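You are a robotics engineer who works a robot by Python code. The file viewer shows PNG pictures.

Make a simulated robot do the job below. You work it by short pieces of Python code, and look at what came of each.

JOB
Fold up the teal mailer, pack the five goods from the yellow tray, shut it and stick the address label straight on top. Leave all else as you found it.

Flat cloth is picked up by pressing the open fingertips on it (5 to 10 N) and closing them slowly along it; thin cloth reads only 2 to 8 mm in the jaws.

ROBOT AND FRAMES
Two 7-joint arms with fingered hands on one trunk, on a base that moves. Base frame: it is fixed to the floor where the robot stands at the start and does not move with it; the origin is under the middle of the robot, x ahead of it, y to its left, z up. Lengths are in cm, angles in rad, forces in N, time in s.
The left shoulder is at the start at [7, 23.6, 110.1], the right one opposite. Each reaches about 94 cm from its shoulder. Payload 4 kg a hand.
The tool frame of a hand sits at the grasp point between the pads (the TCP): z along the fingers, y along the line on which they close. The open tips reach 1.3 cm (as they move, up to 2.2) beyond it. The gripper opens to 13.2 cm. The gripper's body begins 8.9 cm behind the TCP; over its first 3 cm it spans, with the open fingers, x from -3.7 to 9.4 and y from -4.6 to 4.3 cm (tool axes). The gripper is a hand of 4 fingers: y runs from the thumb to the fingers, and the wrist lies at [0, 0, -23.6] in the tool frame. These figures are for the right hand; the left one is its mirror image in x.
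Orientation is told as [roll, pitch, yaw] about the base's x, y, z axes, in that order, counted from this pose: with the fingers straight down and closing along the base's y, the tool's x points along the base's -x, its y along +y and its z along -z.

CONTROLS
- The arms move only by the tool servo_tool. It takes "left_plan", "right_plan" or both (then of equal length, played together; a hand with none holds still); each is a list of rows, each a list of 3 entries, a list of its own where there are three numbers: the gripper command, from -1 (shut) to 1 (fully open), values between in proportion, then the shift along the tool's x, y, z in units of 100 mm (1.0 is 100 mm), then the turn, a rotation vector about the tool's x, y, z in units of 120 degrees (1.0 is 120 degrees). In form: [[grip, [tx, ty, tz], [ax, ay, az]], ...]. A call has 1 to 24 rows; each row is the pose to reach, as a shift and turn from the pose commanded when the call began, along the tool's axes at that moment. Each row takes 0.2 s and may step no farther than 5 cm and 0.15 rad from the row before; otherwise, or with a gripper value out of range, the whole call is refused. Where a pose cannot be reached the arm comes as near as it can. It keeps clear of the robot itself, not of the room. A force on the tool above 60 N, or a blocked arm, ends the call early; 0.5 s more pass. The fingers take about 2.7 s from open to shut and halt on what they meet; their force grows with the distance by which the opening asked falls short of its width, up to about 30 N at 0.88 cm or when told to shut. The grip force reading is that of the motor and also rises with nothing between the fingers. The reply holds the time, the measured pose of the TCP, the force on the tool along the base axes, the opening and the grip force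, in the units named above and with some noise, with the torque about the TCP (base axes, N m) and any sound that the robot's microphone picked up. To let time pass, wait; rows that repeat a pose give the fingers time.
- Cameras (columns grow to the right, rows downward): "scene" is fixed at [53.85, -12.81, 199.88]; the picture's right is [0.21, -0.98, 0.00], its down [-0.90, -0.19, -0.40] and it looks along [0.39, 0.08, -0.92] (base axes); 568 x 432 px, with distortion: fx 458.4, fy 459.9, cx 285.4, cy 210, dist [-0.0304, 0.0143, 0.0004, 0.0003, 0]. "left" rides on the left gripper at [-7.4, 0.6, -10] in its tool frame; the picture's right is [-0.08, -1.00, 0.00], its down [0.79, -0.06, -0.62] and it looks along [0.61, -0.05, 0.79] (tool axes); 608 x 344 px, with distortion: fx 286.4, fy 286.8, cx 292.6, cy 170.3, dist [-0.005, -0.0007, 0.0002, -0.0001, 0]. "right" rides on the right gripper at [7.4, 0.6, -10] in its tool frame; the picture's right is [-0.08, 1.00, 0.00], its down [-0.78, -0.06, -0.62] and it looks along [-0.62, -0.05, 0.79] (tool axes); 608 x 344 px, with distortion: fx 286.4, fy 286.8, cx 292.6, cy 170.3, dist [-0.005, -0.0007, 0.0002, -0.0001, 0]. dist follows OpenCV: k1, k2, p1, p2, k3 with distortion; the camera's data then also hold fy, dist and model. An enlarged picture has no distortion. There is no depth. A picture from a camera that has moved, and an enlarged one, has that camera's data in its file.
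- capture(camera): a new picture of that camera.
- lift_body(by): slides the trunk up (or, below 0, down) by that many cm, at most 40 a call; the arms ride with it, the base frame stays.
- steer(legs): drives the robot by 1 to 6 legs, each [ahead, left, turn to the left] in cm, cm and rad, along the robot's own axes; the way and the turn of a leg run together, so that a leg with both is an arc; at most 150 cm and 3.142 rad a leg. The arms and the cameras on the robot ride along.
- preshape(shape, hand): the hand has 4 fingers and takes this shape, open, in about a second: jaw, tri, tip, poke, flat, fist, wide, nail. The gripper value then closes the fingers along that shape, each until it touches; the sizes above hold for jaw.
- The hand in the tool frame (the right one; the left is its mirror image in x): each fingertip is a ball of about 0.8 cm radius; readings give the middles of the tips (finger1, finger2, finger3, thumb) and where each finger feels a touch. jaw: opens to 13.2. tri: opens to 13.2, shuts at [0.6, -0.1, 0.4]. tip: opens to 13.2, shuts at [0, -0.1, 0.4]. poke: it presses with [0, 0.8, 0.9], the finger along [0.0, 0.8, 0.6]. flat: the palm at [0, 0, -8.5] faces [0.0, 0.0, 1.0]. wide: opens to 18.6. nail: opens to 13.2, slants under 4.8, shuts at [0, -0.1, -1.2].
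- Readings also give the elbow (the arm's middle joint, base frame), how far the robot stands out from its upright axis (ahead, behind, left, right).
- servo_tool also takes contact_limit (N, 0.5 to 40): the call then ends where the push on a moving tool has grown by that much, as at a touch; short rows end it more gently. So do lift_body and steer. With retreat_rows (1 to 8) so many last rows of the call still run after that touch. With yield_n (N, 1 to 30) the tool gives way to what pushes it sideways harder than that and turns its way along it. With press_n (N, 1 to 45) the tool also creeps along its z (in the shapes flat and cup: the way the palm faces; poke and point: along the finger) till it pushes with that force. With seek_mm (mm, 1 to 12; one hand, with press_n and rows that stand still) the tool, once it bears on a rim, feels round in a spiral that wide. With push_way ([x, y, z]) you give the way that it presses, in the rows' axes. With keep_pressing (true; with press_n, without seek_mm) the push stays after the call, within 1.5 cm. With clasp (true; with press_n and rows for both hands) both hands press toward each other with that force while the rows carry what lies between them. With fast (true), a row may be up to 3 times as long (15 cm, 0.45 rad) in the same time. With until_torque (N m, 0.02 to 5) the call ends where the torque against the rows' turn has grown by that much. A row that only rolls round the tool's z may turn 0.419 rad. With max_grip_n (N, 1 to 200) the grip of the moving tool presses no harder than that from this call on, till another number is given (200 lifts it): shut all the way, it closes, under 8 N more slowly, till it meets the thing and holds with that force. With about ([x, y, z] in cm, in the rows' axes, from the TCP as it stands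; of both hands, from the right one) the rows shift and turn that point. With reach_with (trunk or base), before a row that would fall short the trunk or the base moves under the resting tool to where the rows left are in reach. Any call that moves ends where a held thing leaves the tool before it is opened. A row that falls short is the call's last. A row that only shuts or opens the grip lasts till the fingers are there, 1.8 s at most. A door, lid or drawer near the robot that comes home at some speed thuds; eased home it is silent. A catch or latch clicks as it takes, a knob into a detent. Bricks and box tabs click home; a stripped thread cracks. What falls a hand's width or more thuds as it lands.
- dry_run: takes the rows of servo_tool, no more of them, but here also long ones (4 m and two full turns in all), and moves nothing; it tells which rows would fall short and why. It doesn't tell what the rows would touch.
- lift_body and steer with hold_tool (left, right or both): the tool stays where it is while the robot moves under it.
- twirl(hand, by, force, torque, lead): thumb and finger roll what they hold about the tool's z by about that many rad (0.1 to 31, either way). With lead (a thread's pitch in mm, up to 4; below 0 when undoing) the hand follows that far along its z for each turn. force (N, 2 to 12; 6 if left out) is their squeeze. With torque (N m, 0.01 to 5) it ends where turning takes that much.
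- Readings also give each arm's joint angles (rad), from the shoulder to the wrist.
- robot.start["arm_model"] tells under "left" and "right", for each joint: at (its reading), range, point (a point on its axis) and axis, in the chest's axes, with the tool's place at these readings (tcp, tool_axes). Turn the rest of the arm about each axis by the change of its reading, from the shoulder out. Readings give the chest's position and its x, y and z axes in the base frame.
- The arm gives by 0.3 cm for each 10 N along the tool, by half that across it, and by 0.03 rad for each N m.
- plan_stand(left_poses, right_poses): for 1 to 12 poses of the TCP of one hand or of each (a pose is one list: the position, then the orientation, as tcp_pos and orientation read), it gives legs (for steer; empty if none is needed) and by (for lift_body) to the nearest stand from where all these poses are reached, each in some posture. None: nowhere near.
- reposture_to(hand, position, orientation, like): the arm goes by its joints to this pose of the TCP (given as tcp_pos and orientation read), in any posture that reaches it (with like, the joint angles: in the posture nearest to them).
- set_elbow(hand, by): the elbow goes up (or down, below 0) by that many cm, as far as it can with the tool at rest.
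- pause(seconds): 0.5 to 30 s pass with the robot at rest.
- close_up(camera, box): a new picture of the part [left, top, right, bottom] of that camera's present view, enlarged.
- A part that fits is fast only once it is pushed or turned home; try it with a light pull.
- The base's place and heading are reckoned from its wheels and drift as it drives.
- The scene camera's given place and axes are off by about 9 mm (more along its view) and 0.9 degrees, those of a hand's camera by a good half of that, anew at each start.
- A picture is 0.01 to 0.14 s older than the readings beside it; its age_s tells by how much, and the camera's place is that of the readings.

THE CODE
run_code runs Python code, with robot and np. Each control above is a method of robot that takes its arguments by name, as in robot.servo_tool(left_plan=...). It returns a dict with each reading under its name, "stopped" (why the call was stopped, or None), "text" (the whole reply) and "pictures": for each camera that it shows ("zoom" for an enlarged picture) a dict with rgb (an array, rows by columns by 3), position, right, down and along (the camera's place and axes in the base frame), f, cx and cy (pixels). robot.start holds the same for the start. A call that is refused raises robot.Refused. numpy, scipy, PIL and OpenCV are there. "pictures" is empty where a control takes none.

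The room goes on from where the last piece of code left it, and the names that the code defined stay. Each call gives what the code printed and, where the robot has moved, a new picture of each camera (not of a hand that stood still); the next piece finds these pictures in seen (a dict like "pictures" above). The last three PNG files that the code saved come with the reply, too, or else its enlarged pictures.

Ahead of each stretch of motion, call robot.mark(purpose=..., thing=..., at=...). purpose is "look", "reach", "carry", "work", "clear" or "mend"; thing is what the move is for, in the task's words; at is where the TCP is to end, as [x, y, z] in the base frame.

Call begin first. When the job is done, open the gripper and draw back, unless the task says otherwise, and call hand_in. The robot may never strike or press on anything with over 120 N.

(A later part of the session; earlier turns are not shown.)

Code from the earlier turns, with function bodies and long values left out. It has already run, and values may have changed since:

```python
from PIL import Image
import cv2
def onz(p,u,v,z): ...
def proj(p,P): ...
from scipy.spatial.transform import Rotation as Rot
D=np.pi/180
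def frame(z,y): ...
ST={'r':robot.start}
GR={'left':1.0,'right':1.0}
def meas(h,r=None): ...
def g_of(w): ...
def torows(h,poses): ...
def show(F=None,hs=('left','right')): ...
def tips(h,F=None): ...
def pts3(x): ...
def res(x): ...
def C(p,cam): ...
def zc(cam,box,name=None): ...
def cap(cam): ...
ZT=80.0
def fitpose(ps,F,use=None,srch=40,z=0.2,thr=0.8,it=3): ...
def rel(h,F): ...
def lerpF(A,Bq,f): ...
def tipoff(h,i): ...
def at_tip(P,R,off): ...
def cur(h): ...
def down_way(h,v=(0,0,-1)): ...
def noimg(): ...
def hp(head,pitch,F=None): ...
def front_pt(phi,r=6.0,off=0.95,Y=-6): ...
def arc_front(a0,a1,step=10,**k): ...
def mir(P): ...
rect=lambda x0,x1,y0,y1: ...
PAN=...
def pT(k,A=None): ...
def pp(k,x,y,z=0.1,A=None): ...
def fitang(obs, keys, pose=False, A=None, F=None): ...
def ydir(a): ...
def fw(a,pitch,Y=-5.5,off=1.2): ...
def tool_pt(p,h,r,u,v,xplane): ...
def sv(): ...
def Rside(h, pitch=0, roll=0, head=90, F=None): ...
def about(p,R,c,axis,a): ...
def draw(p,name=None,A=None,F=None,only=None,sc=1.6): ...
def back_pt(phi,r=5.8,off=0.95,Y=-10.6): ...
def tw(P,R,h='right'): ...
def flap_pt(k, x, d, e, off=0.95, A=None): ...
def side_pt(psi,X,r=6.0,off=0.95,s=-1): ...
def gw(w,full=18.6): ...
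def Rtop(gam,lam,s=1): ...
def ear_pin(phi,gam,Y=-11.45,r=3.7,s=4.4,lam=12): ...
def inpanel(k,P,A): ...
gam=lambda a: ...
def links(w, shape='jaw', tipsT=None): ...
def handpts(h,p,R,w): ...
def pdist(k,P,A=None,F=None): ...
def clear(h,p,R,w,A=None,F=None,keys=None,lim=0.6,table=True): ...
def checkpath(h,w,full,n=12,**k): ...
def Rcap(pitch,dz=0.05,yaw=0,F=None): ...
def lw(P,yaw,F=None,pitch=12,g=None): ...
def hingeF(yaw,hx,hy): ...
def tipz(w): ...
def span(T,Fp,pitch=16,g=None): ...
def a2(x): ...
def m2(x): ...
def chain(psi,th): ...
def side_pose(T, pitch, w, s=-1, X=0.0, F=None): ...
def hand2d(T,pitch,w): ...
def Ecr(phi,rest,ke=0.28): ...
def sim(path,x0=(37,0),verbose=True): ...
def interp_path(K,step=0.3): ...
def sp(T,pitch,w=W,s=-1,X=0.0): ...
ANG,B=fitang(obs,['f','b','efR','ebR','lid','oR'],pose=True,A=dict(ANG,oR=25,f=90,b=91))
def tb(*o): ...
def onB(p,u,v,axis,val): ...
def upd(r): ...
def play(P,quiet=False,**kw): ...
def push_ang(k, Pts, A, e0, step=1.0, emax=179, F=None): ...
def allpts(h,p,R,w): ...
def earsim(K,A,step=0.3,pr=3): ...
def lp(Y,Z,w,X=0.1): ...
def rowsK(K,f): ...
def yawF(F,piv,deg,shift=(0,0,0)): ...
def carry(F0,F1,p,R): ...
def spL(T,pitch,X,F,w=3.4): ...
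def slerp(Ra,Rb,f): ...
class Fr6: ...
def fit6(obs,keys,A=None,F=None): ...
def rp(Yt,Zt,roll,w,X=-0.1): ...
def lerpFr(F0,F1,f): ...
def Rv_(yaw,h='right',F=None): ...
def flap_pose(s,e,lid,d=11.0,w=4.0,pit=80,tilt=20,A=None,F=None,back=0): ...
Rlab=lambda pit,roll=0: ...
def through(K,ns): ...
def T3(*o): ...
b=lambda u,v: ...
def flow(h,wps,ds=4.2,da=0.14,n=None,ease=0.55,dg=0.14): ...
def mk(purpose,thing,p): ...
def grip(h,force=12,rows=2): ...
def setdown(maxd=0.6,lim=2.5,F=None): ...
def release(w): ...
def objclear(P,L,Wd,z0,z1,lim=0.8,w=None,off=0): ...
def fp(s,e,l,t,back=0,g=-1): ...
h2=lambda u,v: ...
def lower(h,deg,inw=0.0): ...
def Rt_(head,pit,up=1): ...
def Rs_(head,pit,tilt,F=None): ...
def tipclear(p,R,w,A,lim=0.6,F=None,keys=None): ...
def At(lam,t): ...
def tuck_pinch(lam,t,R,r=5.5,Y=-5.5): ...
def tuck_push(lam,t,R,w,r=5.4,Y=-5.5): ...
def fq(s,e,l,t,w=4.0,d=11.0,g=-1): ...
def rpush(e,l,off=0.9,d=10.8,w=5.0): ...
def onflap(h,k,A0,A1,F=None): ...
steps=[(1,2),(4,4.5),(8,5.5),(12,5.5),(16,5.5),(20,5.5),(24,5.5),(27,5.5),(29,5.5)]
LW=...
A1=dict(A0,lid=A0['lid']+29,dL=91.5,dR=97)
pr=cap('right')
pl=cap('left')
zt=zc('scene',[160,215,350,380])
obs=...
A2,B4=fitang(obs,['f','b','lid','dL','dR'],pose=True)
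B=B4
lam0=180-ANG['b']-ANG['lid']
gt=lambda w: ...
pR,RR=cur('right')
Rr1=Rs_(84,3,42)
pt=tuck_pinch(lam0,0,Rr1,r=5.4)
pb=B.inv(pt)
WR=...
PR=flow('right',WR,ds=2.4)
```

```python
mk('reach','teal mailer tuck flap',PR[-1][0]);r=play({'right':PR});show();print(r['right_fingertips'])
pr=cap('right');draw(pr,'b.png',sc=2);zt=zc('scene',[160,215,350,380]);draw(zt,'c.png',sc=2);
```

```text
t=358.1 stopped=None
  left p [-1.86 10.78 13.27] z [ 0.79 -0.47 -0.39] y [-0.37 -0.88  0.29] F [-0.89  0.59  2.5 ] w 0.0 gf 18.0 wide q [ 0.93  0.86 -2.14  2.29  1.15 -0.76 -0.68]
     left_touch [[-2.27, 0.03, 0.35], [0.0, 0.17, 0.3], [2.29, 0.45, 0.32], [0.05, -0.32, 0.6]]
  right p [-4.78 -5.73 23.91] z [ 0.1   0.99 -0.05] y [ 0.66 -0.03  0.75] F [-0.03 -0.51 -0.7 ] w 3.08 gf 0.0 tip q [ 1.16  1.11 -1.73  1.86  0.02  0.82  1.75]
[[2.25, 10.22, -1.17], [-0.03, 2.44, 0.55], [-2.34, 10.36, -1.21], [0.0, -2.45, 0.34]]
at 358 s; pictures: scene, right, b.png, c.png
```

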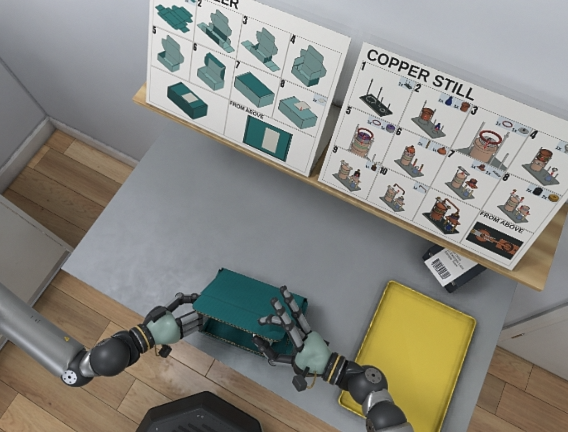

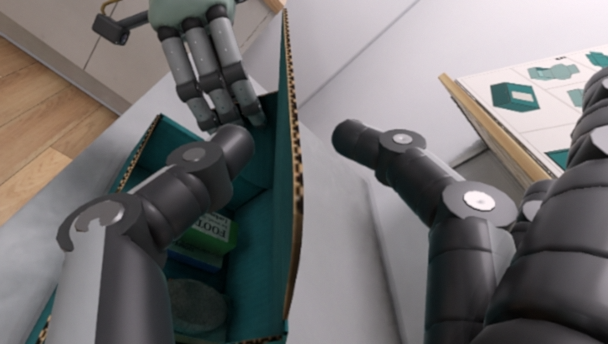

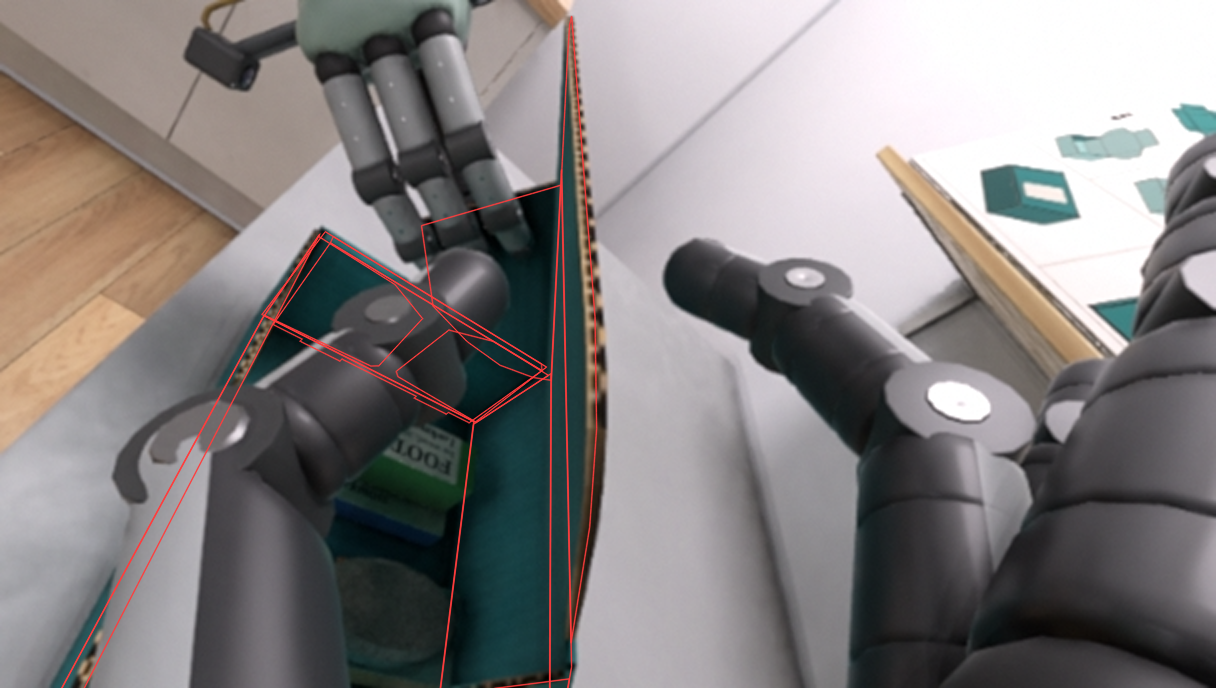

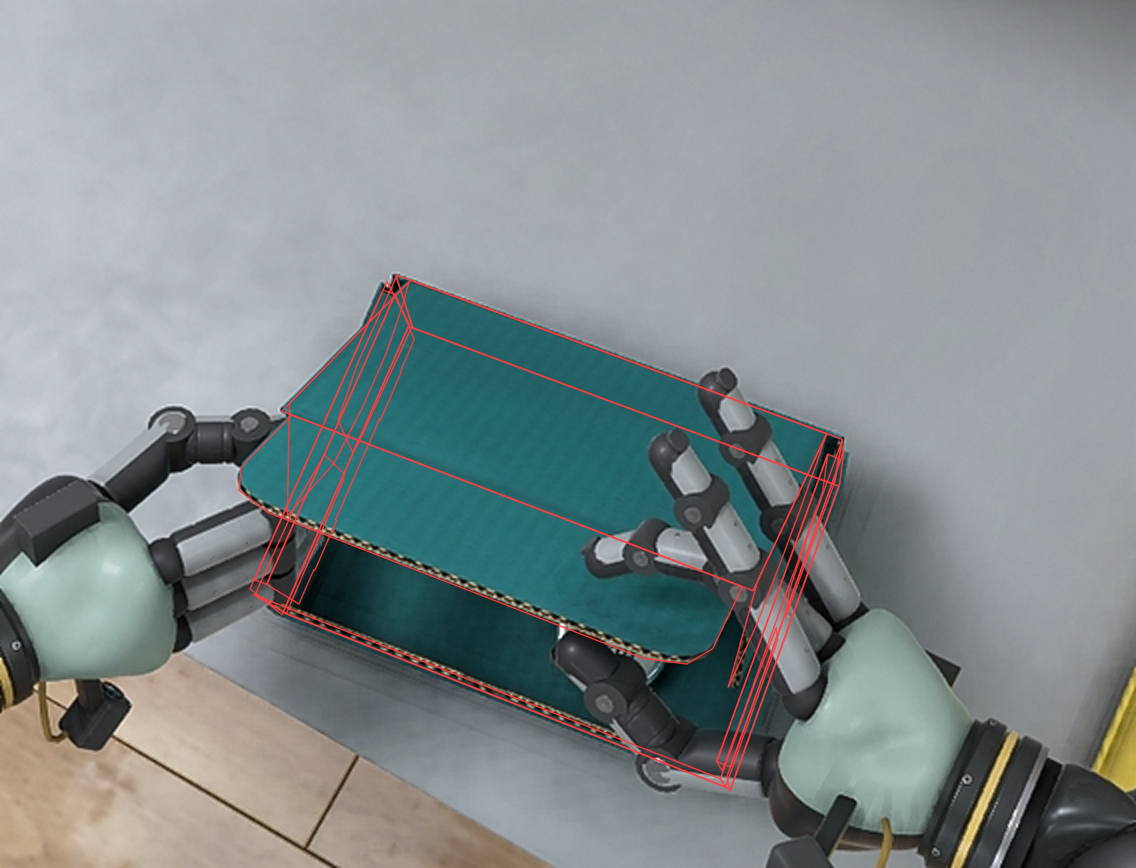

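```python
mk('work','teal mailer tuck flap',meas('right')[0]);r=grip('right',9,4);show(B,['right']);print(r['right_fingertips'])
pe,Re=meas('left');pb=B.inv(pe);RstopL=B.R@frame(hp(-90,70),(-1,0,0))
ext=[(B.p(pb+[-1.8,-0.1,0.7]),Re,gw(2.6)),(B.p(pb+[-3.8,0.4,1.5]),slerp(Re,RstopL,0.04),gw(2.6)),(B.p(pb+[-4.6,4.8,2.2]),slerp(Re,RstopL,0.2),gw(2.6)),(B.p(-3.5,18,15.5),slerp(Re,RstopL,0.38),gw(2)),(B.p(1,19.5,15),slerp(Re,RstopL,0.55),gw(1.5)),(B.p(11.5,14,13),slerp(Re,RstopL,0.85),gw(1)),(B.p(15,3,8),RstopL,gw(1)),(B.p(14.6,-3.5,3.4),RstopL,gw(1)),(B.p(14.0,-4,2.9),RstopL,gw(1))]
GR['left']=gw(2.6);PL=flow('left',ext);GR['left']=-1;print(len(PL))
for A in (ANG,dict(ANG,lid=ANG['lid']-4,tuck=12)):
  for p,R,g in PL:
    o=clear('left',p,R,(g+1)*9.3,A,lim=0.5)
    if o: print(B.inv(p).round(1),o)
print(robot.dry_run(left_plan=torows('left',PL[:24]))['text'].split('\n')[0])
```

```text
t=360.4 stopped=None
  right p [-4.79 -5.71 23.9 ] z [ 0.1   0.99 -0.05] y [ 0.66 -0.03  0.75] F [-0.35  1.06  0.  ] w 0.01 gf 8.8 tip q [ 1.16  1.11 -1.73  1.86  0.02  0.82  1.75]
     right_touch [None, [0.11, 0.23, 0.49], None, [-0.07, -0.12, 0.38]]
[[2.23, 8.9, -0.16], [-0.01, 0.88, 0.5], [-2.24, 8.85, -0.17], [-0.07, -0.77, 0.41]]
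16
[14.  -4.   2.9] ['f1[8]-b 0.3', 'f2[8]-b 0.3', 'f2[9]-lid 0.5', 'f3[8]-b 0.2', 'f3[8]-lid 0.3']
[14.  -4.   2.9] ['f1[8]-b 0.3', 'f2[8]-b 0.3', 'f2[9]-lid 0.5', 'f3[8]-b 0.2', 'f3[8]-lid 0.3']
every row is in reach
at 360 s; pictures: scene, right
```

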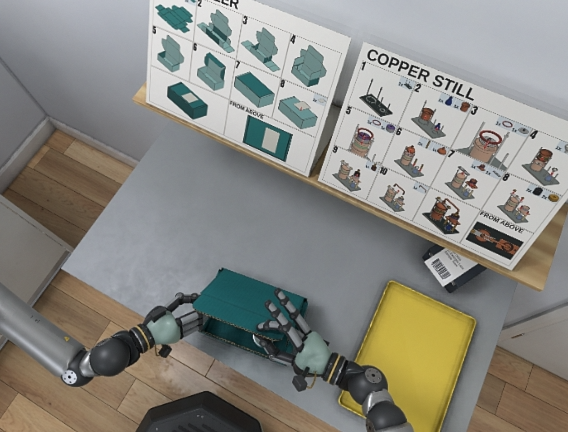

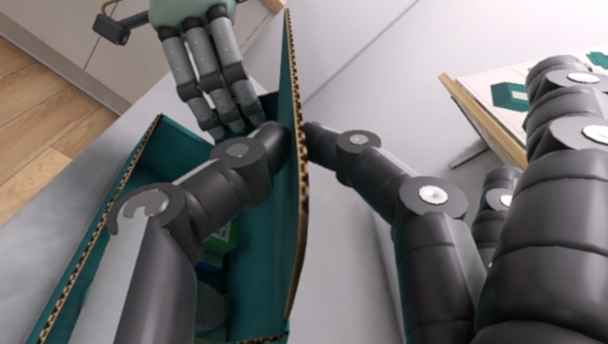

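```python
mk('reach','teal mailer back wall',PL[-1][0])
r=play({'left':[(pe,Re,gw(2.6))]*5});print(r['left_grip_width'],r['left_touch'] if 'left_touch' in r else None)
if r['left_grip_width']>1.6:
    PL=flow('left',ext);r=play({'left':PL});show()
pr=cap('right');draw(pr,'b.png',sc=2);zt=zc('scene',[160,215,350,380]);draw(zt,'c.png',sc=2);pl=cap('left');draw(pl,'a.png',sc=2);
```

```text
2.81 None
t=366.0 stopped=None
  left p [14.09 -4.18  2.95] z [ 0.   -0.34 -0.94] y [-1.  0. -0.] F [-0.06 -0.31  0.1 ] w 1.0 gf 0.1 wide q [ 1.46  0.05 -2.04  0.9  -0.81  0.35 -0.43]
  right p [-4.76 -5.83 23.8 ] z [ 0.1   0.99 -0.05] y [ 0.66 -0.03  0.75] F [0.02 0.61 1.3 ] w 0.01 gf 9.3 tip q [ 1.16  1.11 -1.73  1.87  0.02  0.81  1.75]
     right_touch [None, [0.06, 0.27, 0.59], None, [0.0, 0.0, 0.44]]
at 366 s; pictures: scene, left, b.png, c.png, a.png
```

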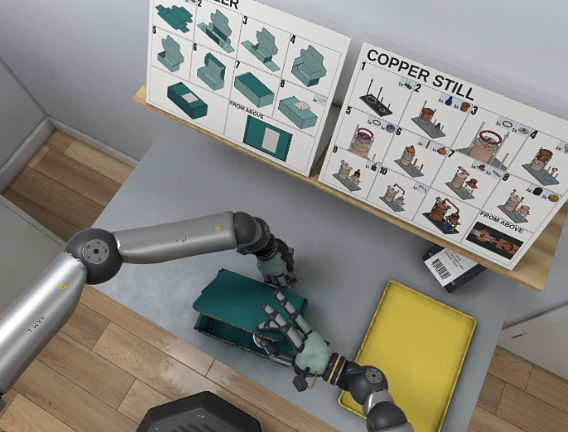

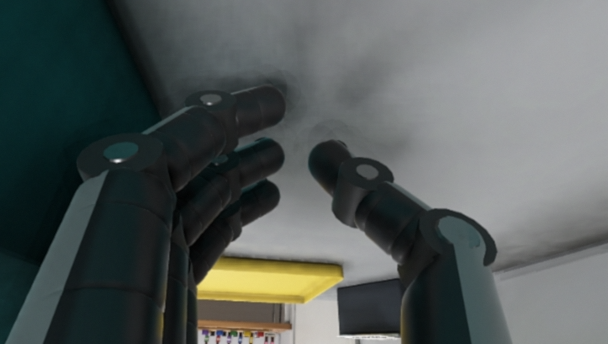

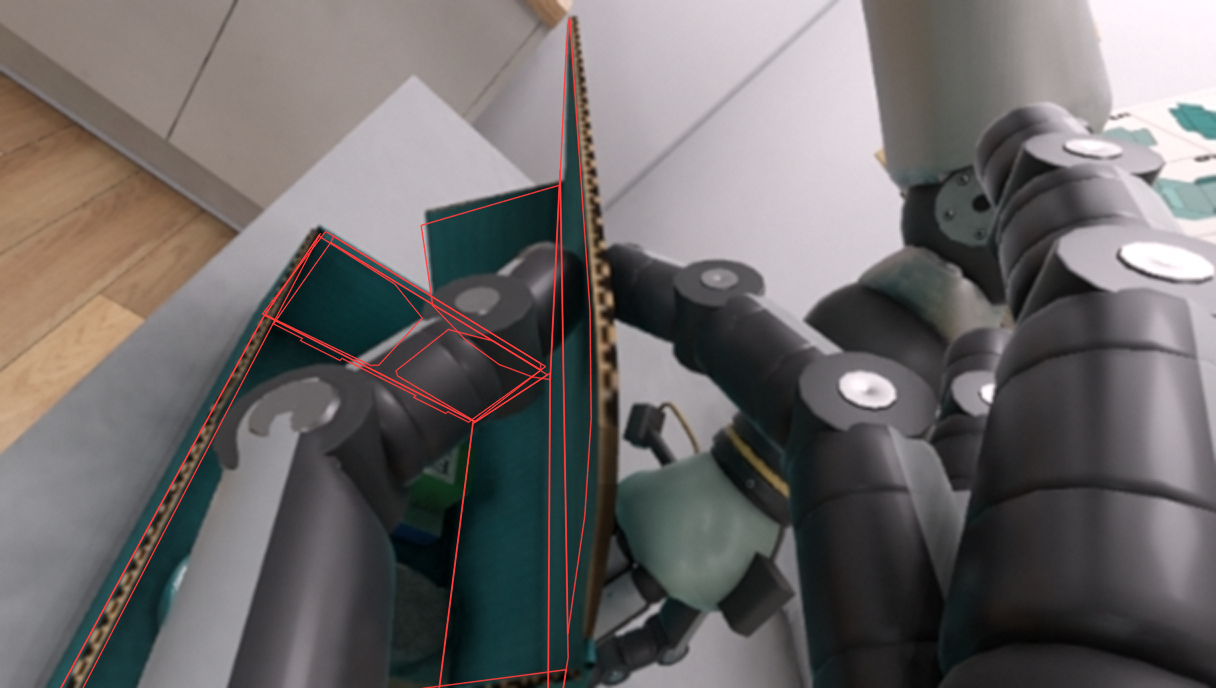

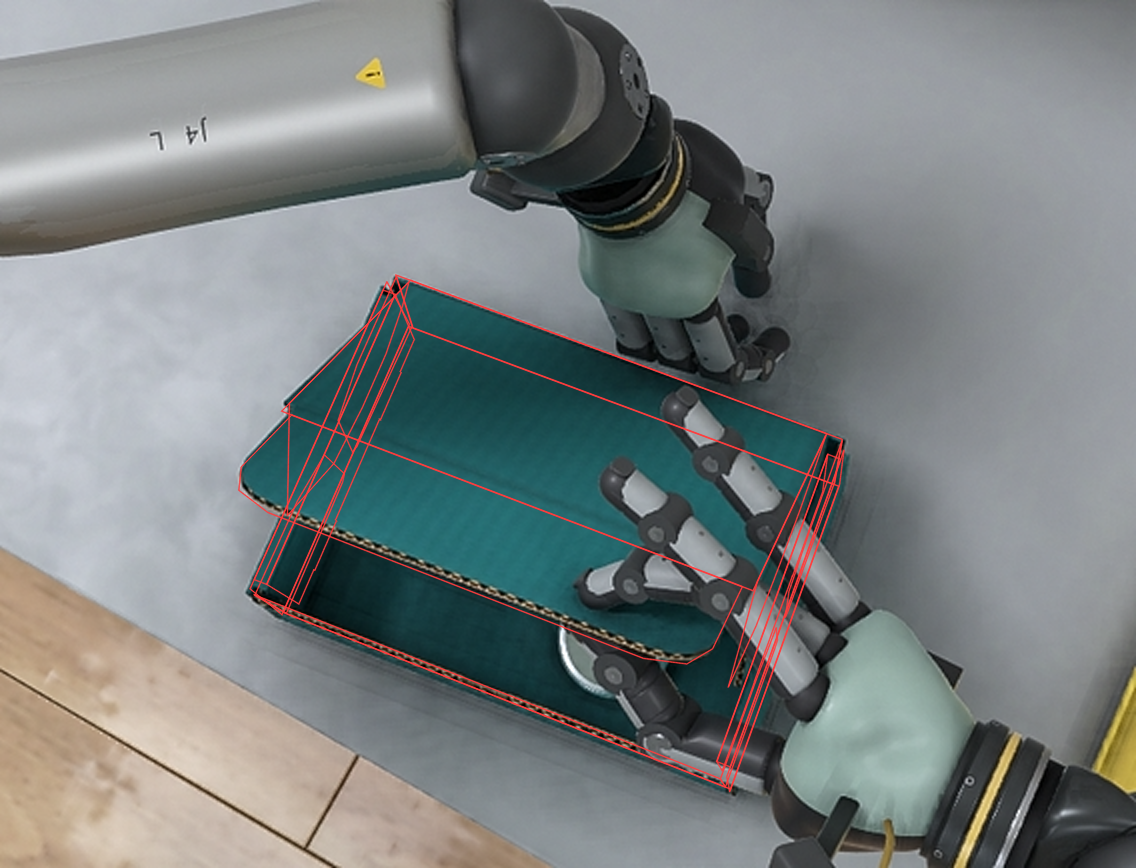

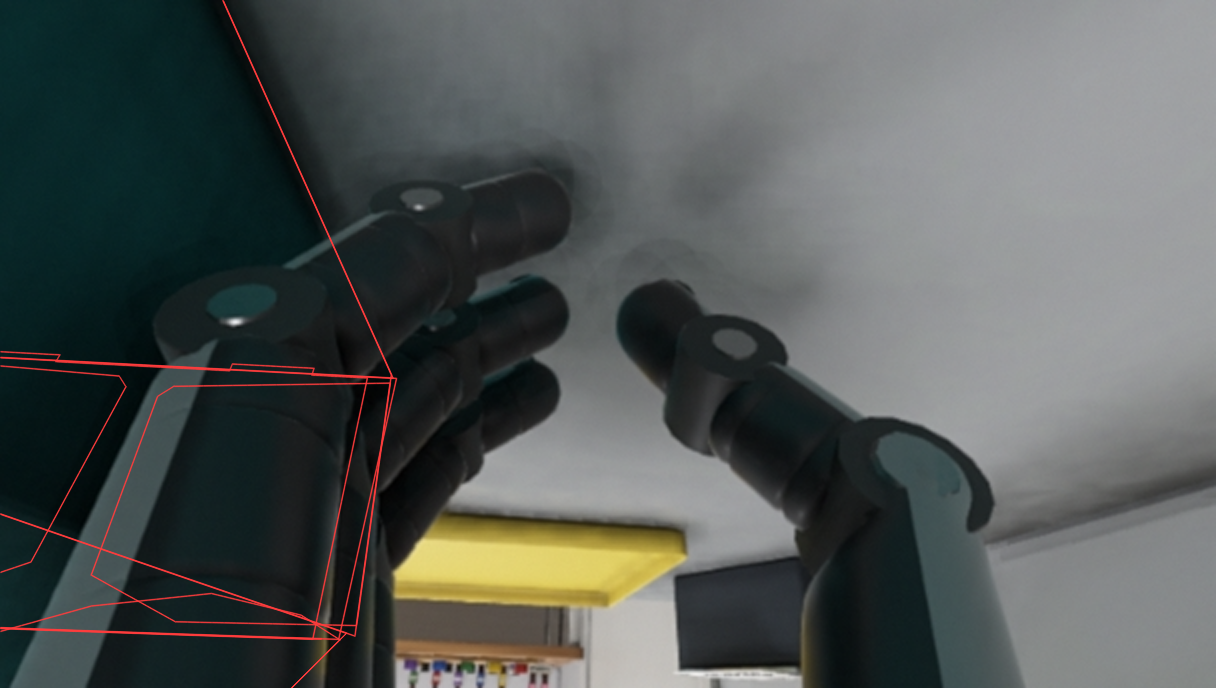

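```python
import inspect
print(ANG); print(PAN.keys()); print(lam0)
show(B,('left','right'))
```

```text
{'base': 0.0, 'f': np.float64(87.88049126094617), 'b': np.float64(85.62825658533829), 'lid': np.float64(44.33027654692561), 'tuck': 0.0, 'efL': 90, 'ebL': 90, 'dL': np.float64(92.89781990680483), 'oL': 90, 'sL': 85, 'iL': 95, 'efR': 90, 'ebR': 90, 'dR': 90, 'oR': 90, 'sR': 85, 'iR': 95}
dict_keys(['base', 'f', 'b', 'lid', 'tuck', 'efL', 'ebL', 'dL', 'oL', 'sL', 'iL', 'efR', 'ebR', 'dR', 'oR', 'sR', 'iR'])
50.0414668677361
t=366.0 stopped=None
  left p [14.09 -4.18  2.95] z [ 0.   -0.34 -0.94] y [-1.  0. -0.] F [-0.06 -0.31  0.1 ] w 1.0 gf 0.1 wide q [ 1.46  0.05 -2.04  0.9  -0.81  0.35 -0.43]
  right p [-4.76 -5.83 23.8 ] z [ 0.1   0.99 -0.05] y [ 0.66 -0.03  0.75] F [0.02 0.61 1.3 ] w 0.01 gf 9.3 tip q [ 1.16  1.11 -1.73  1.87  0.02  0.81  1.75]
     right_touch [None, [0.06, 0.27, 0.59], None, [0.0, 0.0, 0.44]]
at 366 s; pictures: none, as the robot has not moved
```

```python
A=At(51.5,5)
ps=zc('scene',[190,130,370,290],'s0.png') if False else None
print(proj(cap('scene'),B.p(0,0,8)))
pr=cap('right');draw(pr,'r.png',A,B,sc=2)
pl=cap('left');draw(pl,'l.png',A,B,sc=2)
u,v=proj(cap('scene'),B.p(0,0,10))[0]
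ps=zc('scene',[int(u-80),int(v-60),int(u+80),int(v+60)]);draw(ps,'s.png',A,B,sc=1.6)
for k in ['lid','tuck','f','dL','dR']: print(k,PAN[k])
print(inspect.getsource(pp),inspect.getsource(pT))
```

```text
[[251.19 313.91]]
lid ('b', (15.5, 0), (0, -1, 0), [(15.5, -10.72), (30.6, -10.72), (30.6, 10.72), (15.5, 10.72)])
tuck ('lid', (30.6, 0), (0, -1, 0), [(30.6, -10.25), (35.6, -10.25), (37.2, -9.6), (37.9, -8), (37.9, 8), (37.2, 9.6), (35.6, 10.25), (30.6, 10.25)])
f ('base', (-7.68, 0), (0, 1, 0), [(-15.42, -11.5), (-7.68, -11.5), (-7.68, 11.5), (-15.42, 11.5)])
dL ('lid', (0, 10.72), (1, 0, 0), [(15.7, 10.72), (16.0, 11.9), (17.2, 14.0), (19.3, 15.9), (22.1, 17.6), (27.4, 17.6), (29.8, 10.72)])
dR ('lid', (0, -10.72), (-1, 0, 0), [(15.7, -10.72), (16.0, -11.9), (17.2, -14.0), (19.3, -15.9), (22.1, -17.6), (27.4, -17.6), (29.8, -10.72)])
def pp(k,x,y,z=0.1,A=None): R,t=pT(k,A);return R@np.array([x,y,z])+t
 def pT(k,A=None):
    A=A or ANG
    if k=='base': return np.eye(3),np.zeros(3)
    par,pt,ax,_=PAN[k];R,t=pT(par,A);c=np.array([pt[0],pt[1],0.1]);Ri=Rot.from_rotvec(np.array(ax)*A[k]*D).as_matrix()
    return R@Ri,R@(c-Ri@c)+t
at 366 s; pictures: r.png, l.png, s.png
```

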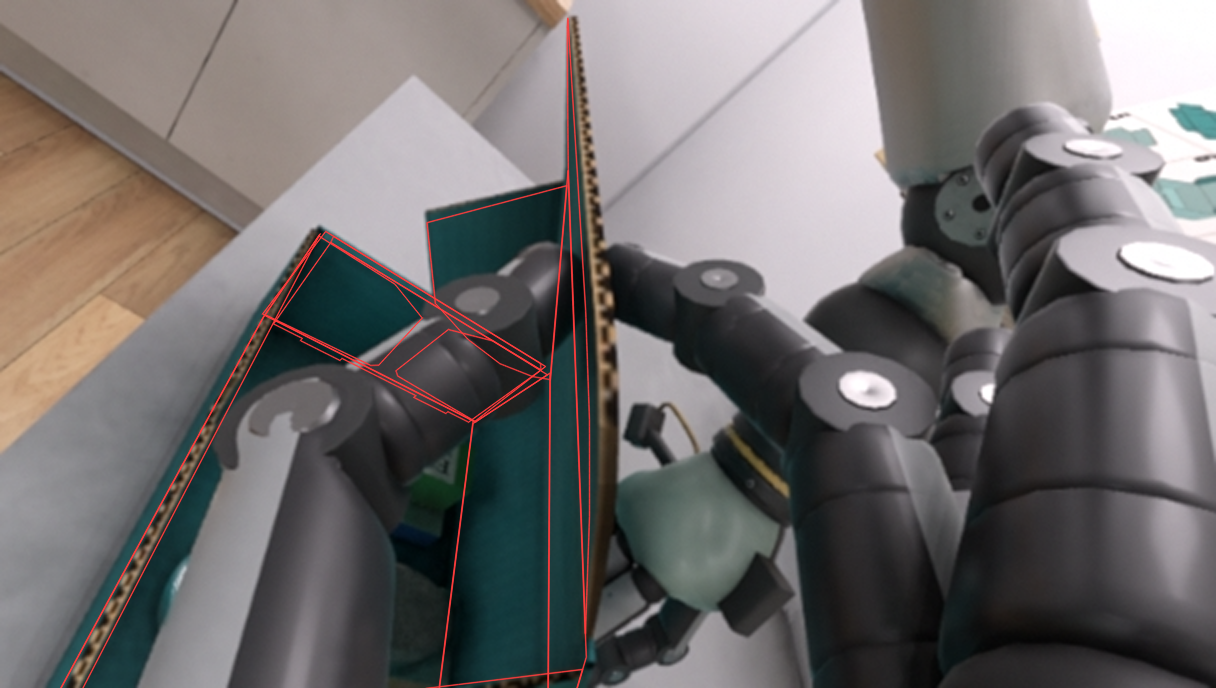

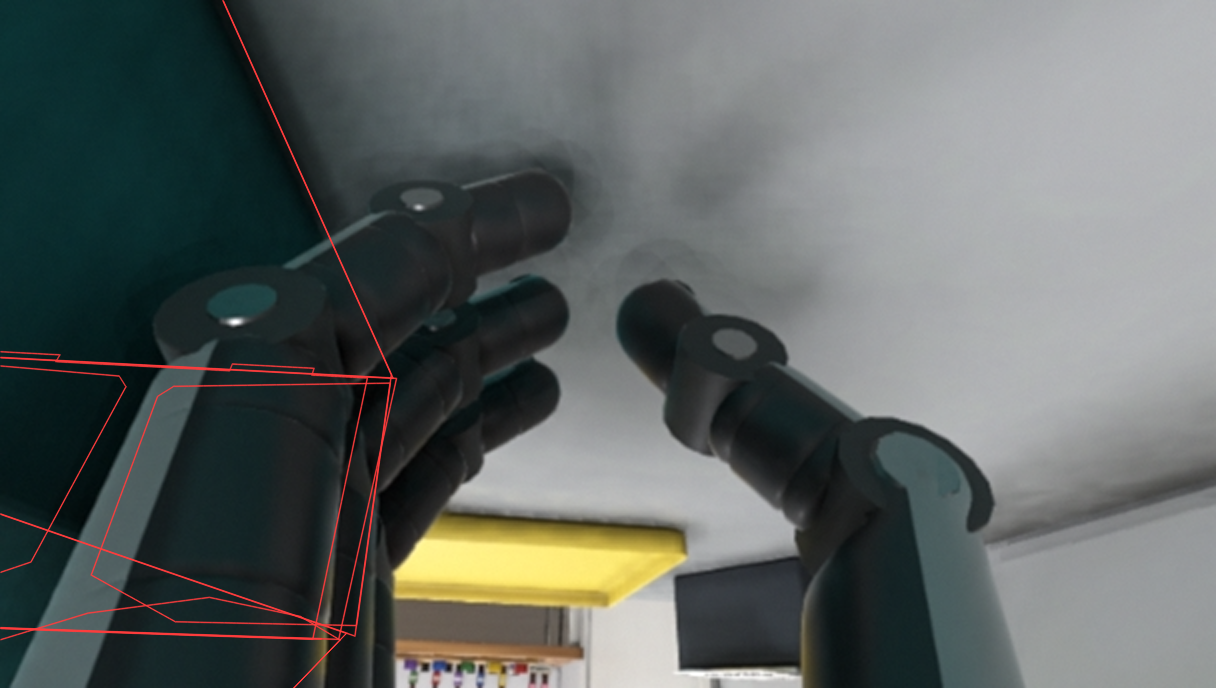

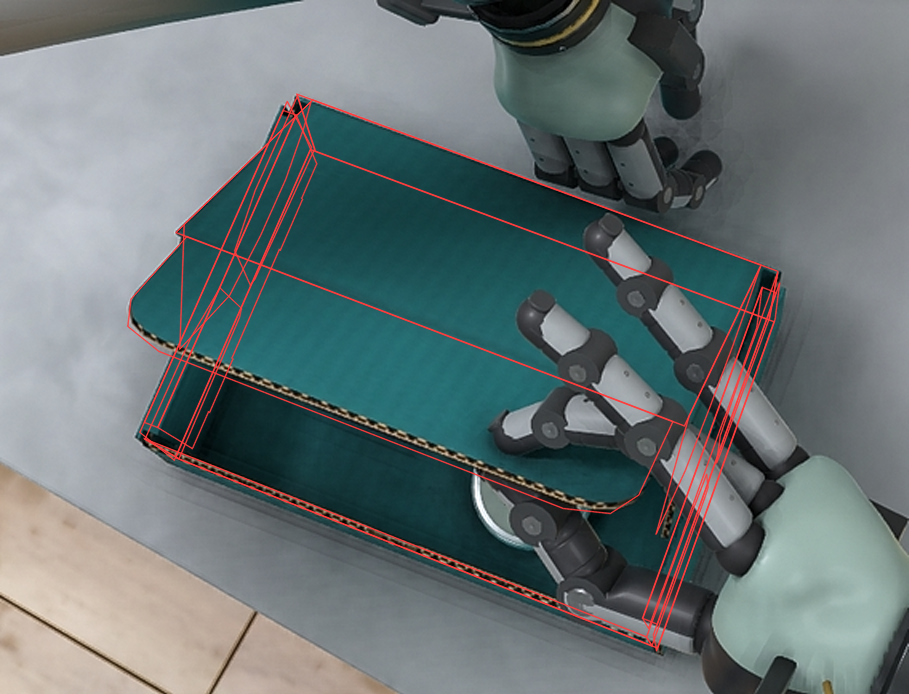

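```python
print(B.inv(cur('right')[0]),B.inv(meas('right')[0]),B.inv(tuck_pinch(51.5,5,Rr1,5.4)),B.inv(tuck_pinch(50,0,Rr1,5.4)),GR)
print(tips('right'))
W1=[]
for lam,t,tilt in [(51,20,33),(50,38,23),(49,55,14)]:
    R=Rs_(84,3,tilt);p=tuck_pinch(lam,t,R,5.4)
    print(lam,t,B.inv(p),tipclear(p,R,0.2,At(lam,t),lim=1.2));W1.append((p,R,-1))
for lam,t,hd,pit,tilt,w in [(47,58,84,3,14,0.6),(46,62,80,5,14,1.5),(44,72,74,8,14,3),(40,85,66,12,14,3.5),(35,97,60,15,13,3.5),(31,105,58,15,13,3.5),(27,104,56,15,13,3.5),(24,102,55,15,13,3.5)]:
    R=Rs_(hd,pit,tilt);p=tuck_push(lam,t,R,w)
    print(lam,t,B.inv(p),'tip',pp('tuck',37.9,0,0.1,At(lam,t)),tipclear(p,R,w,At(lam,t),lim=1.0))
P=flow('right',W1,ds=1.0,da=0.06);print(len(P));print(robot.dry_run(right_plan=torows('right',P))['text'])
```

```text
[-4.76 -5.83 23.8 ] [-4.76 -5.83 23.8 ] [-4.82 -5.92 23.73] [-4.88 -5.92 23.7 ] {'left': -0.8924731182795699, 'right': -1}
[[-1.18 -5.5  31.25]
 [-4.12 -5.36 24.43]
 [ 2.73 -6.38 28.75]
 [-5.19 -5.37 23.17]]
51 20 [-5.84 -5.92 22.52] ['thumb[0]-tuck -0.0', 'f2[0]-tuck 0.0']
50 38 [-6.72 -5.92 20.7 ] ['thumb[0]-tuck -0.0', 'f2[0]-tuck -0.0']
49 55 [-7.02 -5.91 18.85] ['thumb[0]-tuck -0.1', 'f2[0]-tuck -0.1']
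47 58 [-7.79 -6.03 17.82] tip [-9.19  0.   17.55] ['thumb[0]-tuck 0.2', 'f2[0]-tuck -0.0']
46 62 [-8.1  -6.07 16.74] tip [-9.23  0.   16.75] ['thumb[0]-tuck 0.9', 'f2[0]-tuck -0.0']
44 72 [-8.5  -6.17 14.54] tip [-9.03  0.   14.96] ['f2[0]-tuck -0.0']
40 85 [-8.67 -6.24 12.13] tip [-8.45  0.   12.44] ['f2[0]-tuck -0.0']
35 97 [-8.42 -6.27  9.97] tip [-7.52  0.   10.11] ['thumb[0]-f 0.1', 'f2[0]-tuck -0.0']
31 105 [-8.03 -6.24  8.49] tip [-6.68  0.    8.66] ['thumb[0]-f -0.2', 'f2[0]-tuck -0.0', 'f3[6]-lid 0.5', 'f3[6]-tuck 0.5']
27 104 [-8.3  -6.21  7.45] tip [-6.82  0.    7.64] ['thumb[0]-f 0.1', 'f2[0]-tuck -0.0', 'f3[6]-lid 0.4', 'f3[6]-tuck 0.4']
24 102 [-8.56 -6.2   6.7 ] tip [-7.04  0.    6.9 ] ['thumb[0]-f 0.3', 'f2[0]-f 0.3', 'f2[0]-tuck -0.0', 'f3[6]-lid 0.4', 'f3[6]-tuck 0.4']
9
every row is in reach
right fingertips at the last pose, as now bent (base frame): [[63.6, -2.4, 107.1], [64.0, -2.8, 99.6], [68.0, -3.8, 106.7], [63.6, -2.9, 98.1]]
at 366 s; pictures: scene
```

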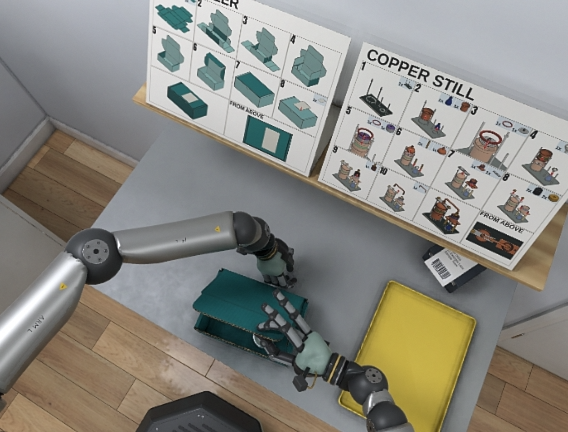

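```python
mk('work','tuck flap of the mailer',W1[-1][0])
r=play({'right':P});show(B,('right',));print(tips('right'))
pr=cap('right');draw(pr,'r.png',At(49,55),B,sc=2)
u,v=proj(cap('scene'),B.p(0,0,10))[0];SB=[int(u-80),int(v-60),int(u+80),int(v+60)]
ps=zc('scene',SB);draw(ps,'s.png',At(49,55),B,sc=1.6)
```

```text
t=368.3 stopped=None
  right p [-7.5  -5.96 18.9 ] z [ 0.1   0.99 -0.05] y [0.24 0.03 0.97] F [-7.23 -0.98  7.2 ] w 0.01 gf 9.4 tip q [ 1.14  1.09 -1.87  1.84  0.12  0.83  1.2 ]
     right_touch [None, [0.11, 0.37, 0.51], None, [-0.24, -0.02, 0.32]]
[[-7.77 -5.18 27.13]
 [-7.27 -5.31 19.78]
 [-3.13 -6.   26.76]
 [-7.6  -5.69 18.29]]
at 368 s; pictures: scene, right, r.png, s.png
```

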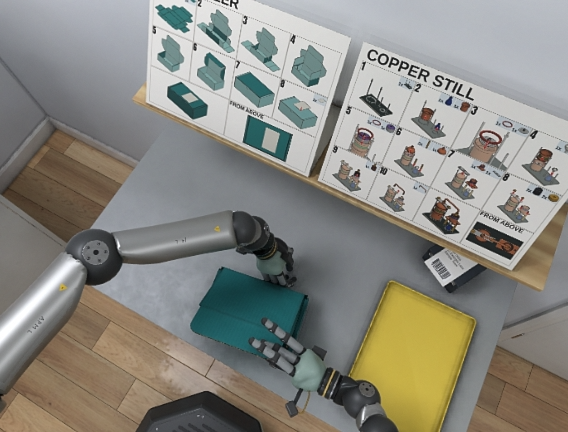

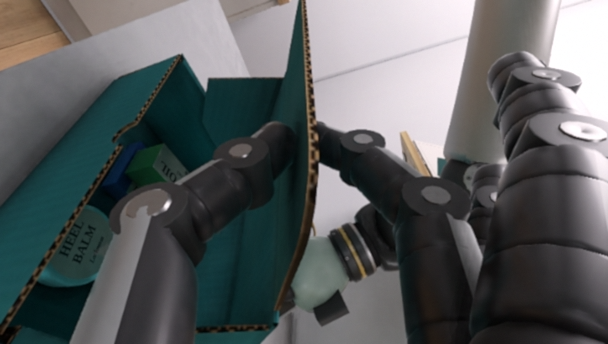

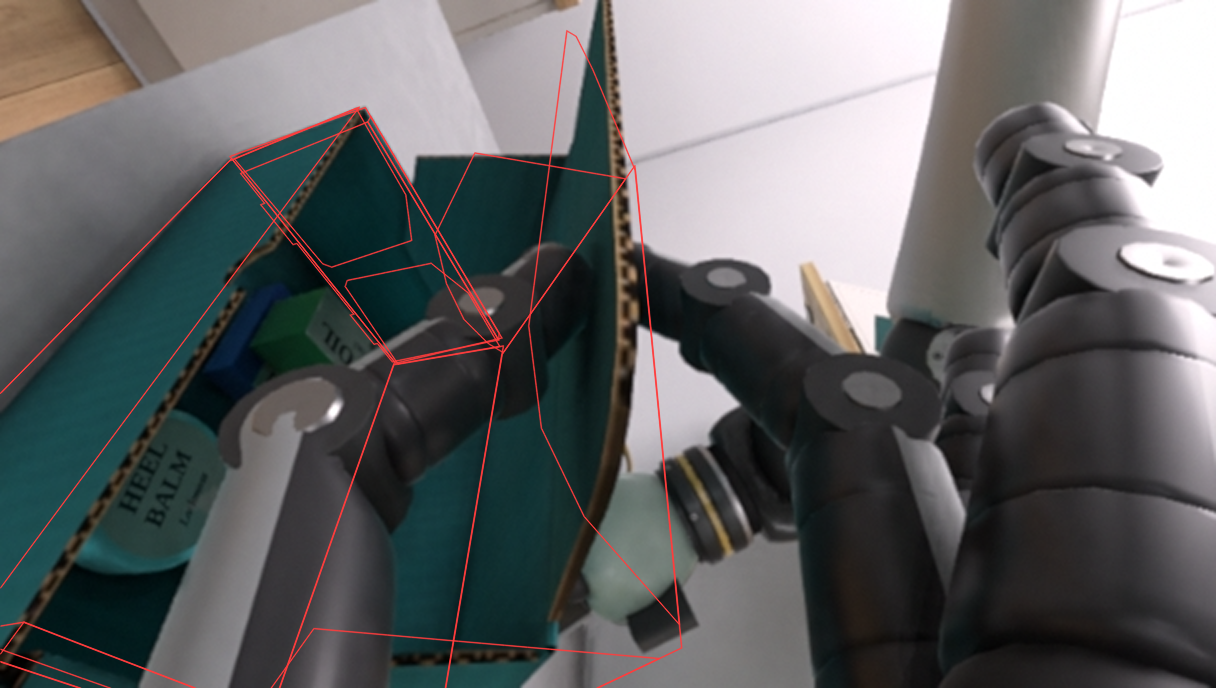

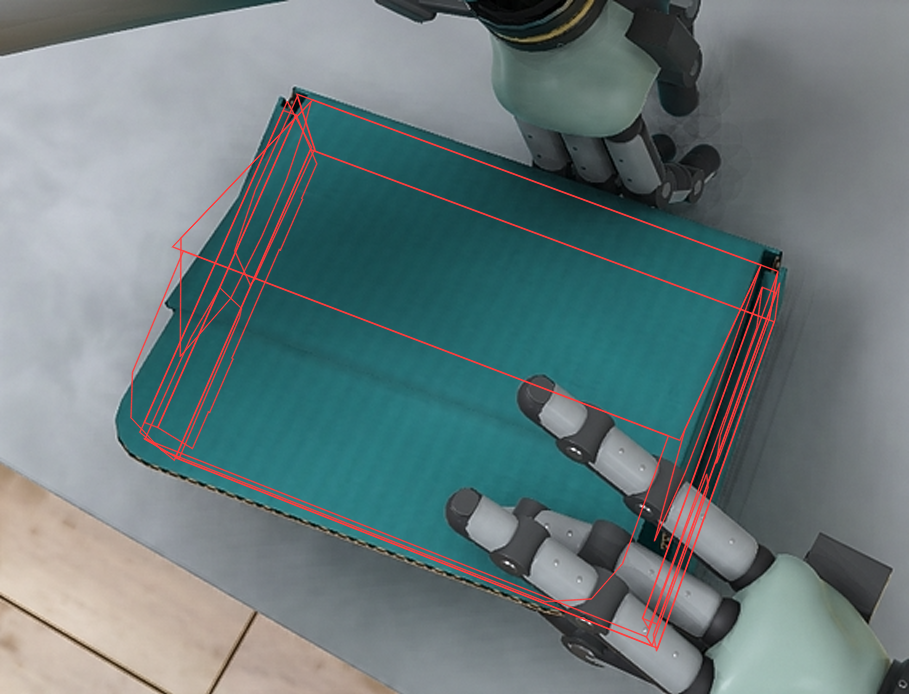

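```python
show(B,('left','right'))
print(ST['r']['text'])
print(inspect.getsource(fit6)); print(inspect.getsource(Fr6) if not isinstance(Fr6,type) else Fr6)
pl=cap('left');draw(pl,'l.png',At(49,55),B,sc=2)
pr=cap('right');Image.fromarray(cv2.resize(pr['rgb'],None,fx=2,fy=2,interpolation=cv2.INTER_CUBIC)).save('r.png')
pz=zc('right',[0,30,304,344],'rz.png')
```

```text
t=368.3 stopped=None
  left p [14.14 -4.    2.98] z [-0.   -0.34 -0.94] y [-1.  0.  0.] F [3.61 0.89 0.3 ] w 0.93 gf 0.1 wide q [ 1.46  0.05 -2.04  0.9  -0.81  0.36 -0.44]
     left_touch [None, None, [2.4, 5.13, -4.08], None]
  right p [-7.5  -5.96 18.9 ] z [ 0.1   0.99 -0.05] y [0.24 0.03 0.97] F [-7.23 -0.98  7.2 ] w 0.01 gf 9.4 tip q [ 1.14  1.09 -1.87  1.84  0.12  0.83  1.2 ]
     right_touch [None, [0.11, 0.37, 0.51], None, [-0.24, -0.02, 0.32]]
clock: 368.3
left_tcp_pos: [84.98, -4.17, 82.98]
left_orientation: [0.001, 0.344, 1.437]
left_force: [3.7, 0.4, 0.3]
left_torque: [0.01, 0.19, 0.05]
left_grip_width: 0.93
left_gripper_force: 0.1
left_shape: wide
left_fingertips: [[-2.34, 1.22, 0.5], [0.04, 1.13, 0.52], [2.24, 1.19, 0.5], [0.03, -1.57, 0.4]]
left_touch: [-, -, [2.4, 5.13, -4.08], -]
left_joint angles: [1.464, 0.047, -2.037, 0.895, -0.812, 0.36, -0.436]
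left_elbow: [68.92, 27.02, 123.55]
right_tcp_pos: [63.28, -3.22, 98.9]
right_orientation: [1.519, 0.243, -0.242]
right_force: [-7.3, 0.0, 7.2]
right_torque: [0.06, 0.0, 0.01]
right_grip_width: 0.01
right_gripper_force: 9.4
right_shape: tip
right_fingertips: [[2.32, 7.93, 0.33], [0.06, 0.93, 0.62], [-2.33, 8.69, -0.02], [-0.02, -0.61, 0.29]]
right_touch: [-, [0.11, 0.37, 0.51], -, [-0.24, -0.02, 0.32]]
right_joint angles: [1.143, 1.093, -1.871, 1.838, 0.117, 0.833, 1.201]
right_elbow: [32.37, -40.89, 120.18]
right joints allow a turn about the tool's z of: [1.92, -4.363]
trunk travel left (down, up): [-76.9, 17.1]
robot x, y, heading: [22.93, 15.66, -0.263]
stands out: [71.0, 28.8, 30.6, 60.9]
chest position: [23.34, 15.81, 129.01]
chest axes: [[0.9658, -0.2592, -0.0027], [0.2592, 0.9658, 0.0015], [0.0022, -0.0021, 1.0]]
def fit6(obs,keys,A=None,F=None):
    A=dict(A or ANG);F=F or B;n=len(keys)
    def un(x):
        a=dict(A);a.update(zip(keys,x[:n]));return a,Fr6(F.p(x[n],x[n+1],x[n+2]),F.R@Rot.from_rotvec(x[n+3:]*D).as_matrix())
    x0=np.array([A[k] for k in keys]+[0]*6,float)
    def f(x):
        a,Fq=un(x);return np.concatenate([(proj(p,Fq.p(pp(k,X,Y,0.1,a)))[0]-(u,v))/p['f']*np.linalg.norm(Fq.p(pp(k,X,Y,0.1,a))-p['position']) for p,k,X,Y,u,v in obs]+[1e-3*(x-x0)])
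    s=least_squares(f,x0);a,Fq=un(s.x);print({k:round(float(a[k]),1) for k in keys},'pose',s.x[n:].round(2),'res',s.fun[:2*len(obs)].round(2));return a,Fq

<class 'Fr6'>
at 368 s; pictures: l.png, r.png, rz.png
```

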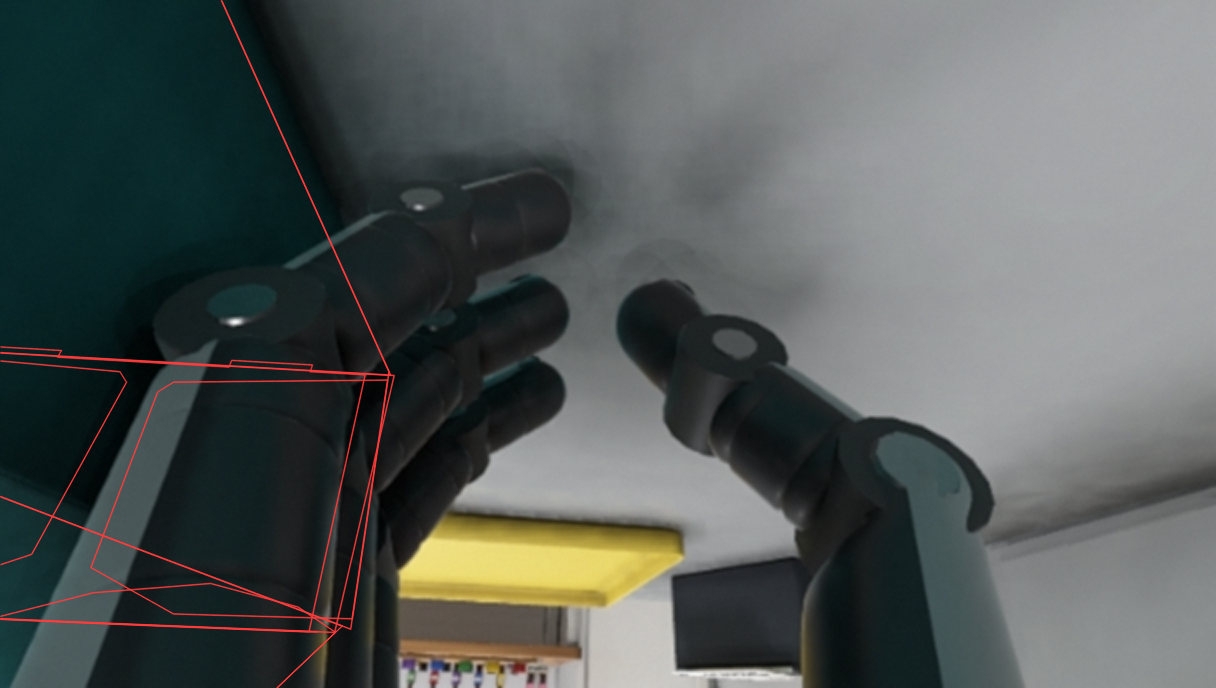

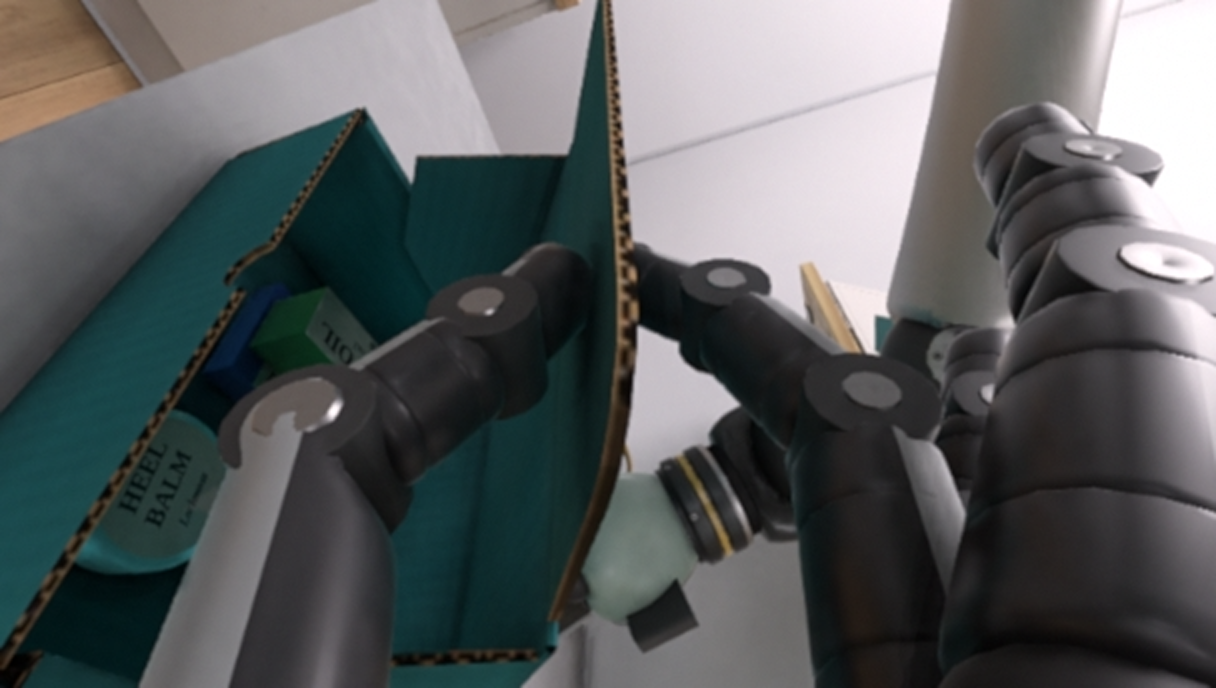

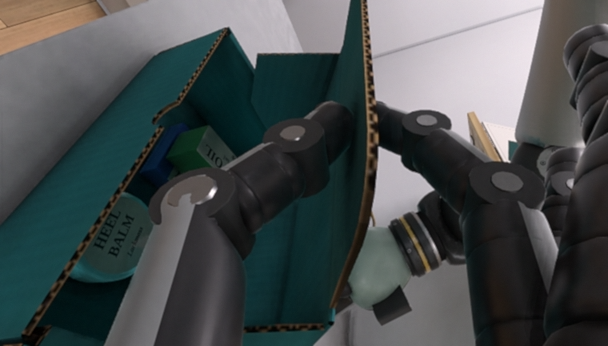

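```python
s16=lambda u,v:((u+.5)/1.6-.5,(v+.5)/1.6-.5)
ps=zc('scene',SB,'s0.png')
obs=[(pr,'f',-15.42,11.5,*h2(362,110)),(pr,'f',-7.68,11.5,*h2(230,160)),(pr,'lid',30.6,10.72,*h2(569,156)),(pr,'dL',27.4,17.6,*h2(417,157)),(pr,'lid',30.6,-10.72,*h2(553,645)),
(ps,'lid',15.5,10.72,*s16(296,88)),(ps,'lid',30.6,10.72,*s16(167,303)),(ps,'tuck',35.6,10.25,*s16(120,408)),(ps,'tuck',37.9,8,*s16(150,466))]
A1,F1=fit6(obs,['lid','tuck','dL'],At(45,20),B)
print('lam',180-A1['b']-A1['lid'])
draw(pr,'r.png',A1,F1,sc=2);draw(ps,'s.png',A1,F1,sc=1.6)
```

```text
{'lid': 58.9, 'tuck': 13.3, 'dL': 85.3} pose [ 0.68  0.47 -0.31  0.19  2.45  3.7 ] res [ 0.08  0.16 -0.05 -0.    0.01 -0.36 -0.05 -0.03 -0.05  0.01  0.06  0.09 -0.13 -0.17  0.12 -0.2   0.1   0.13]
lam 35.47953489355758
at 368 s; pictures: s0.png, r.png, s.png
```

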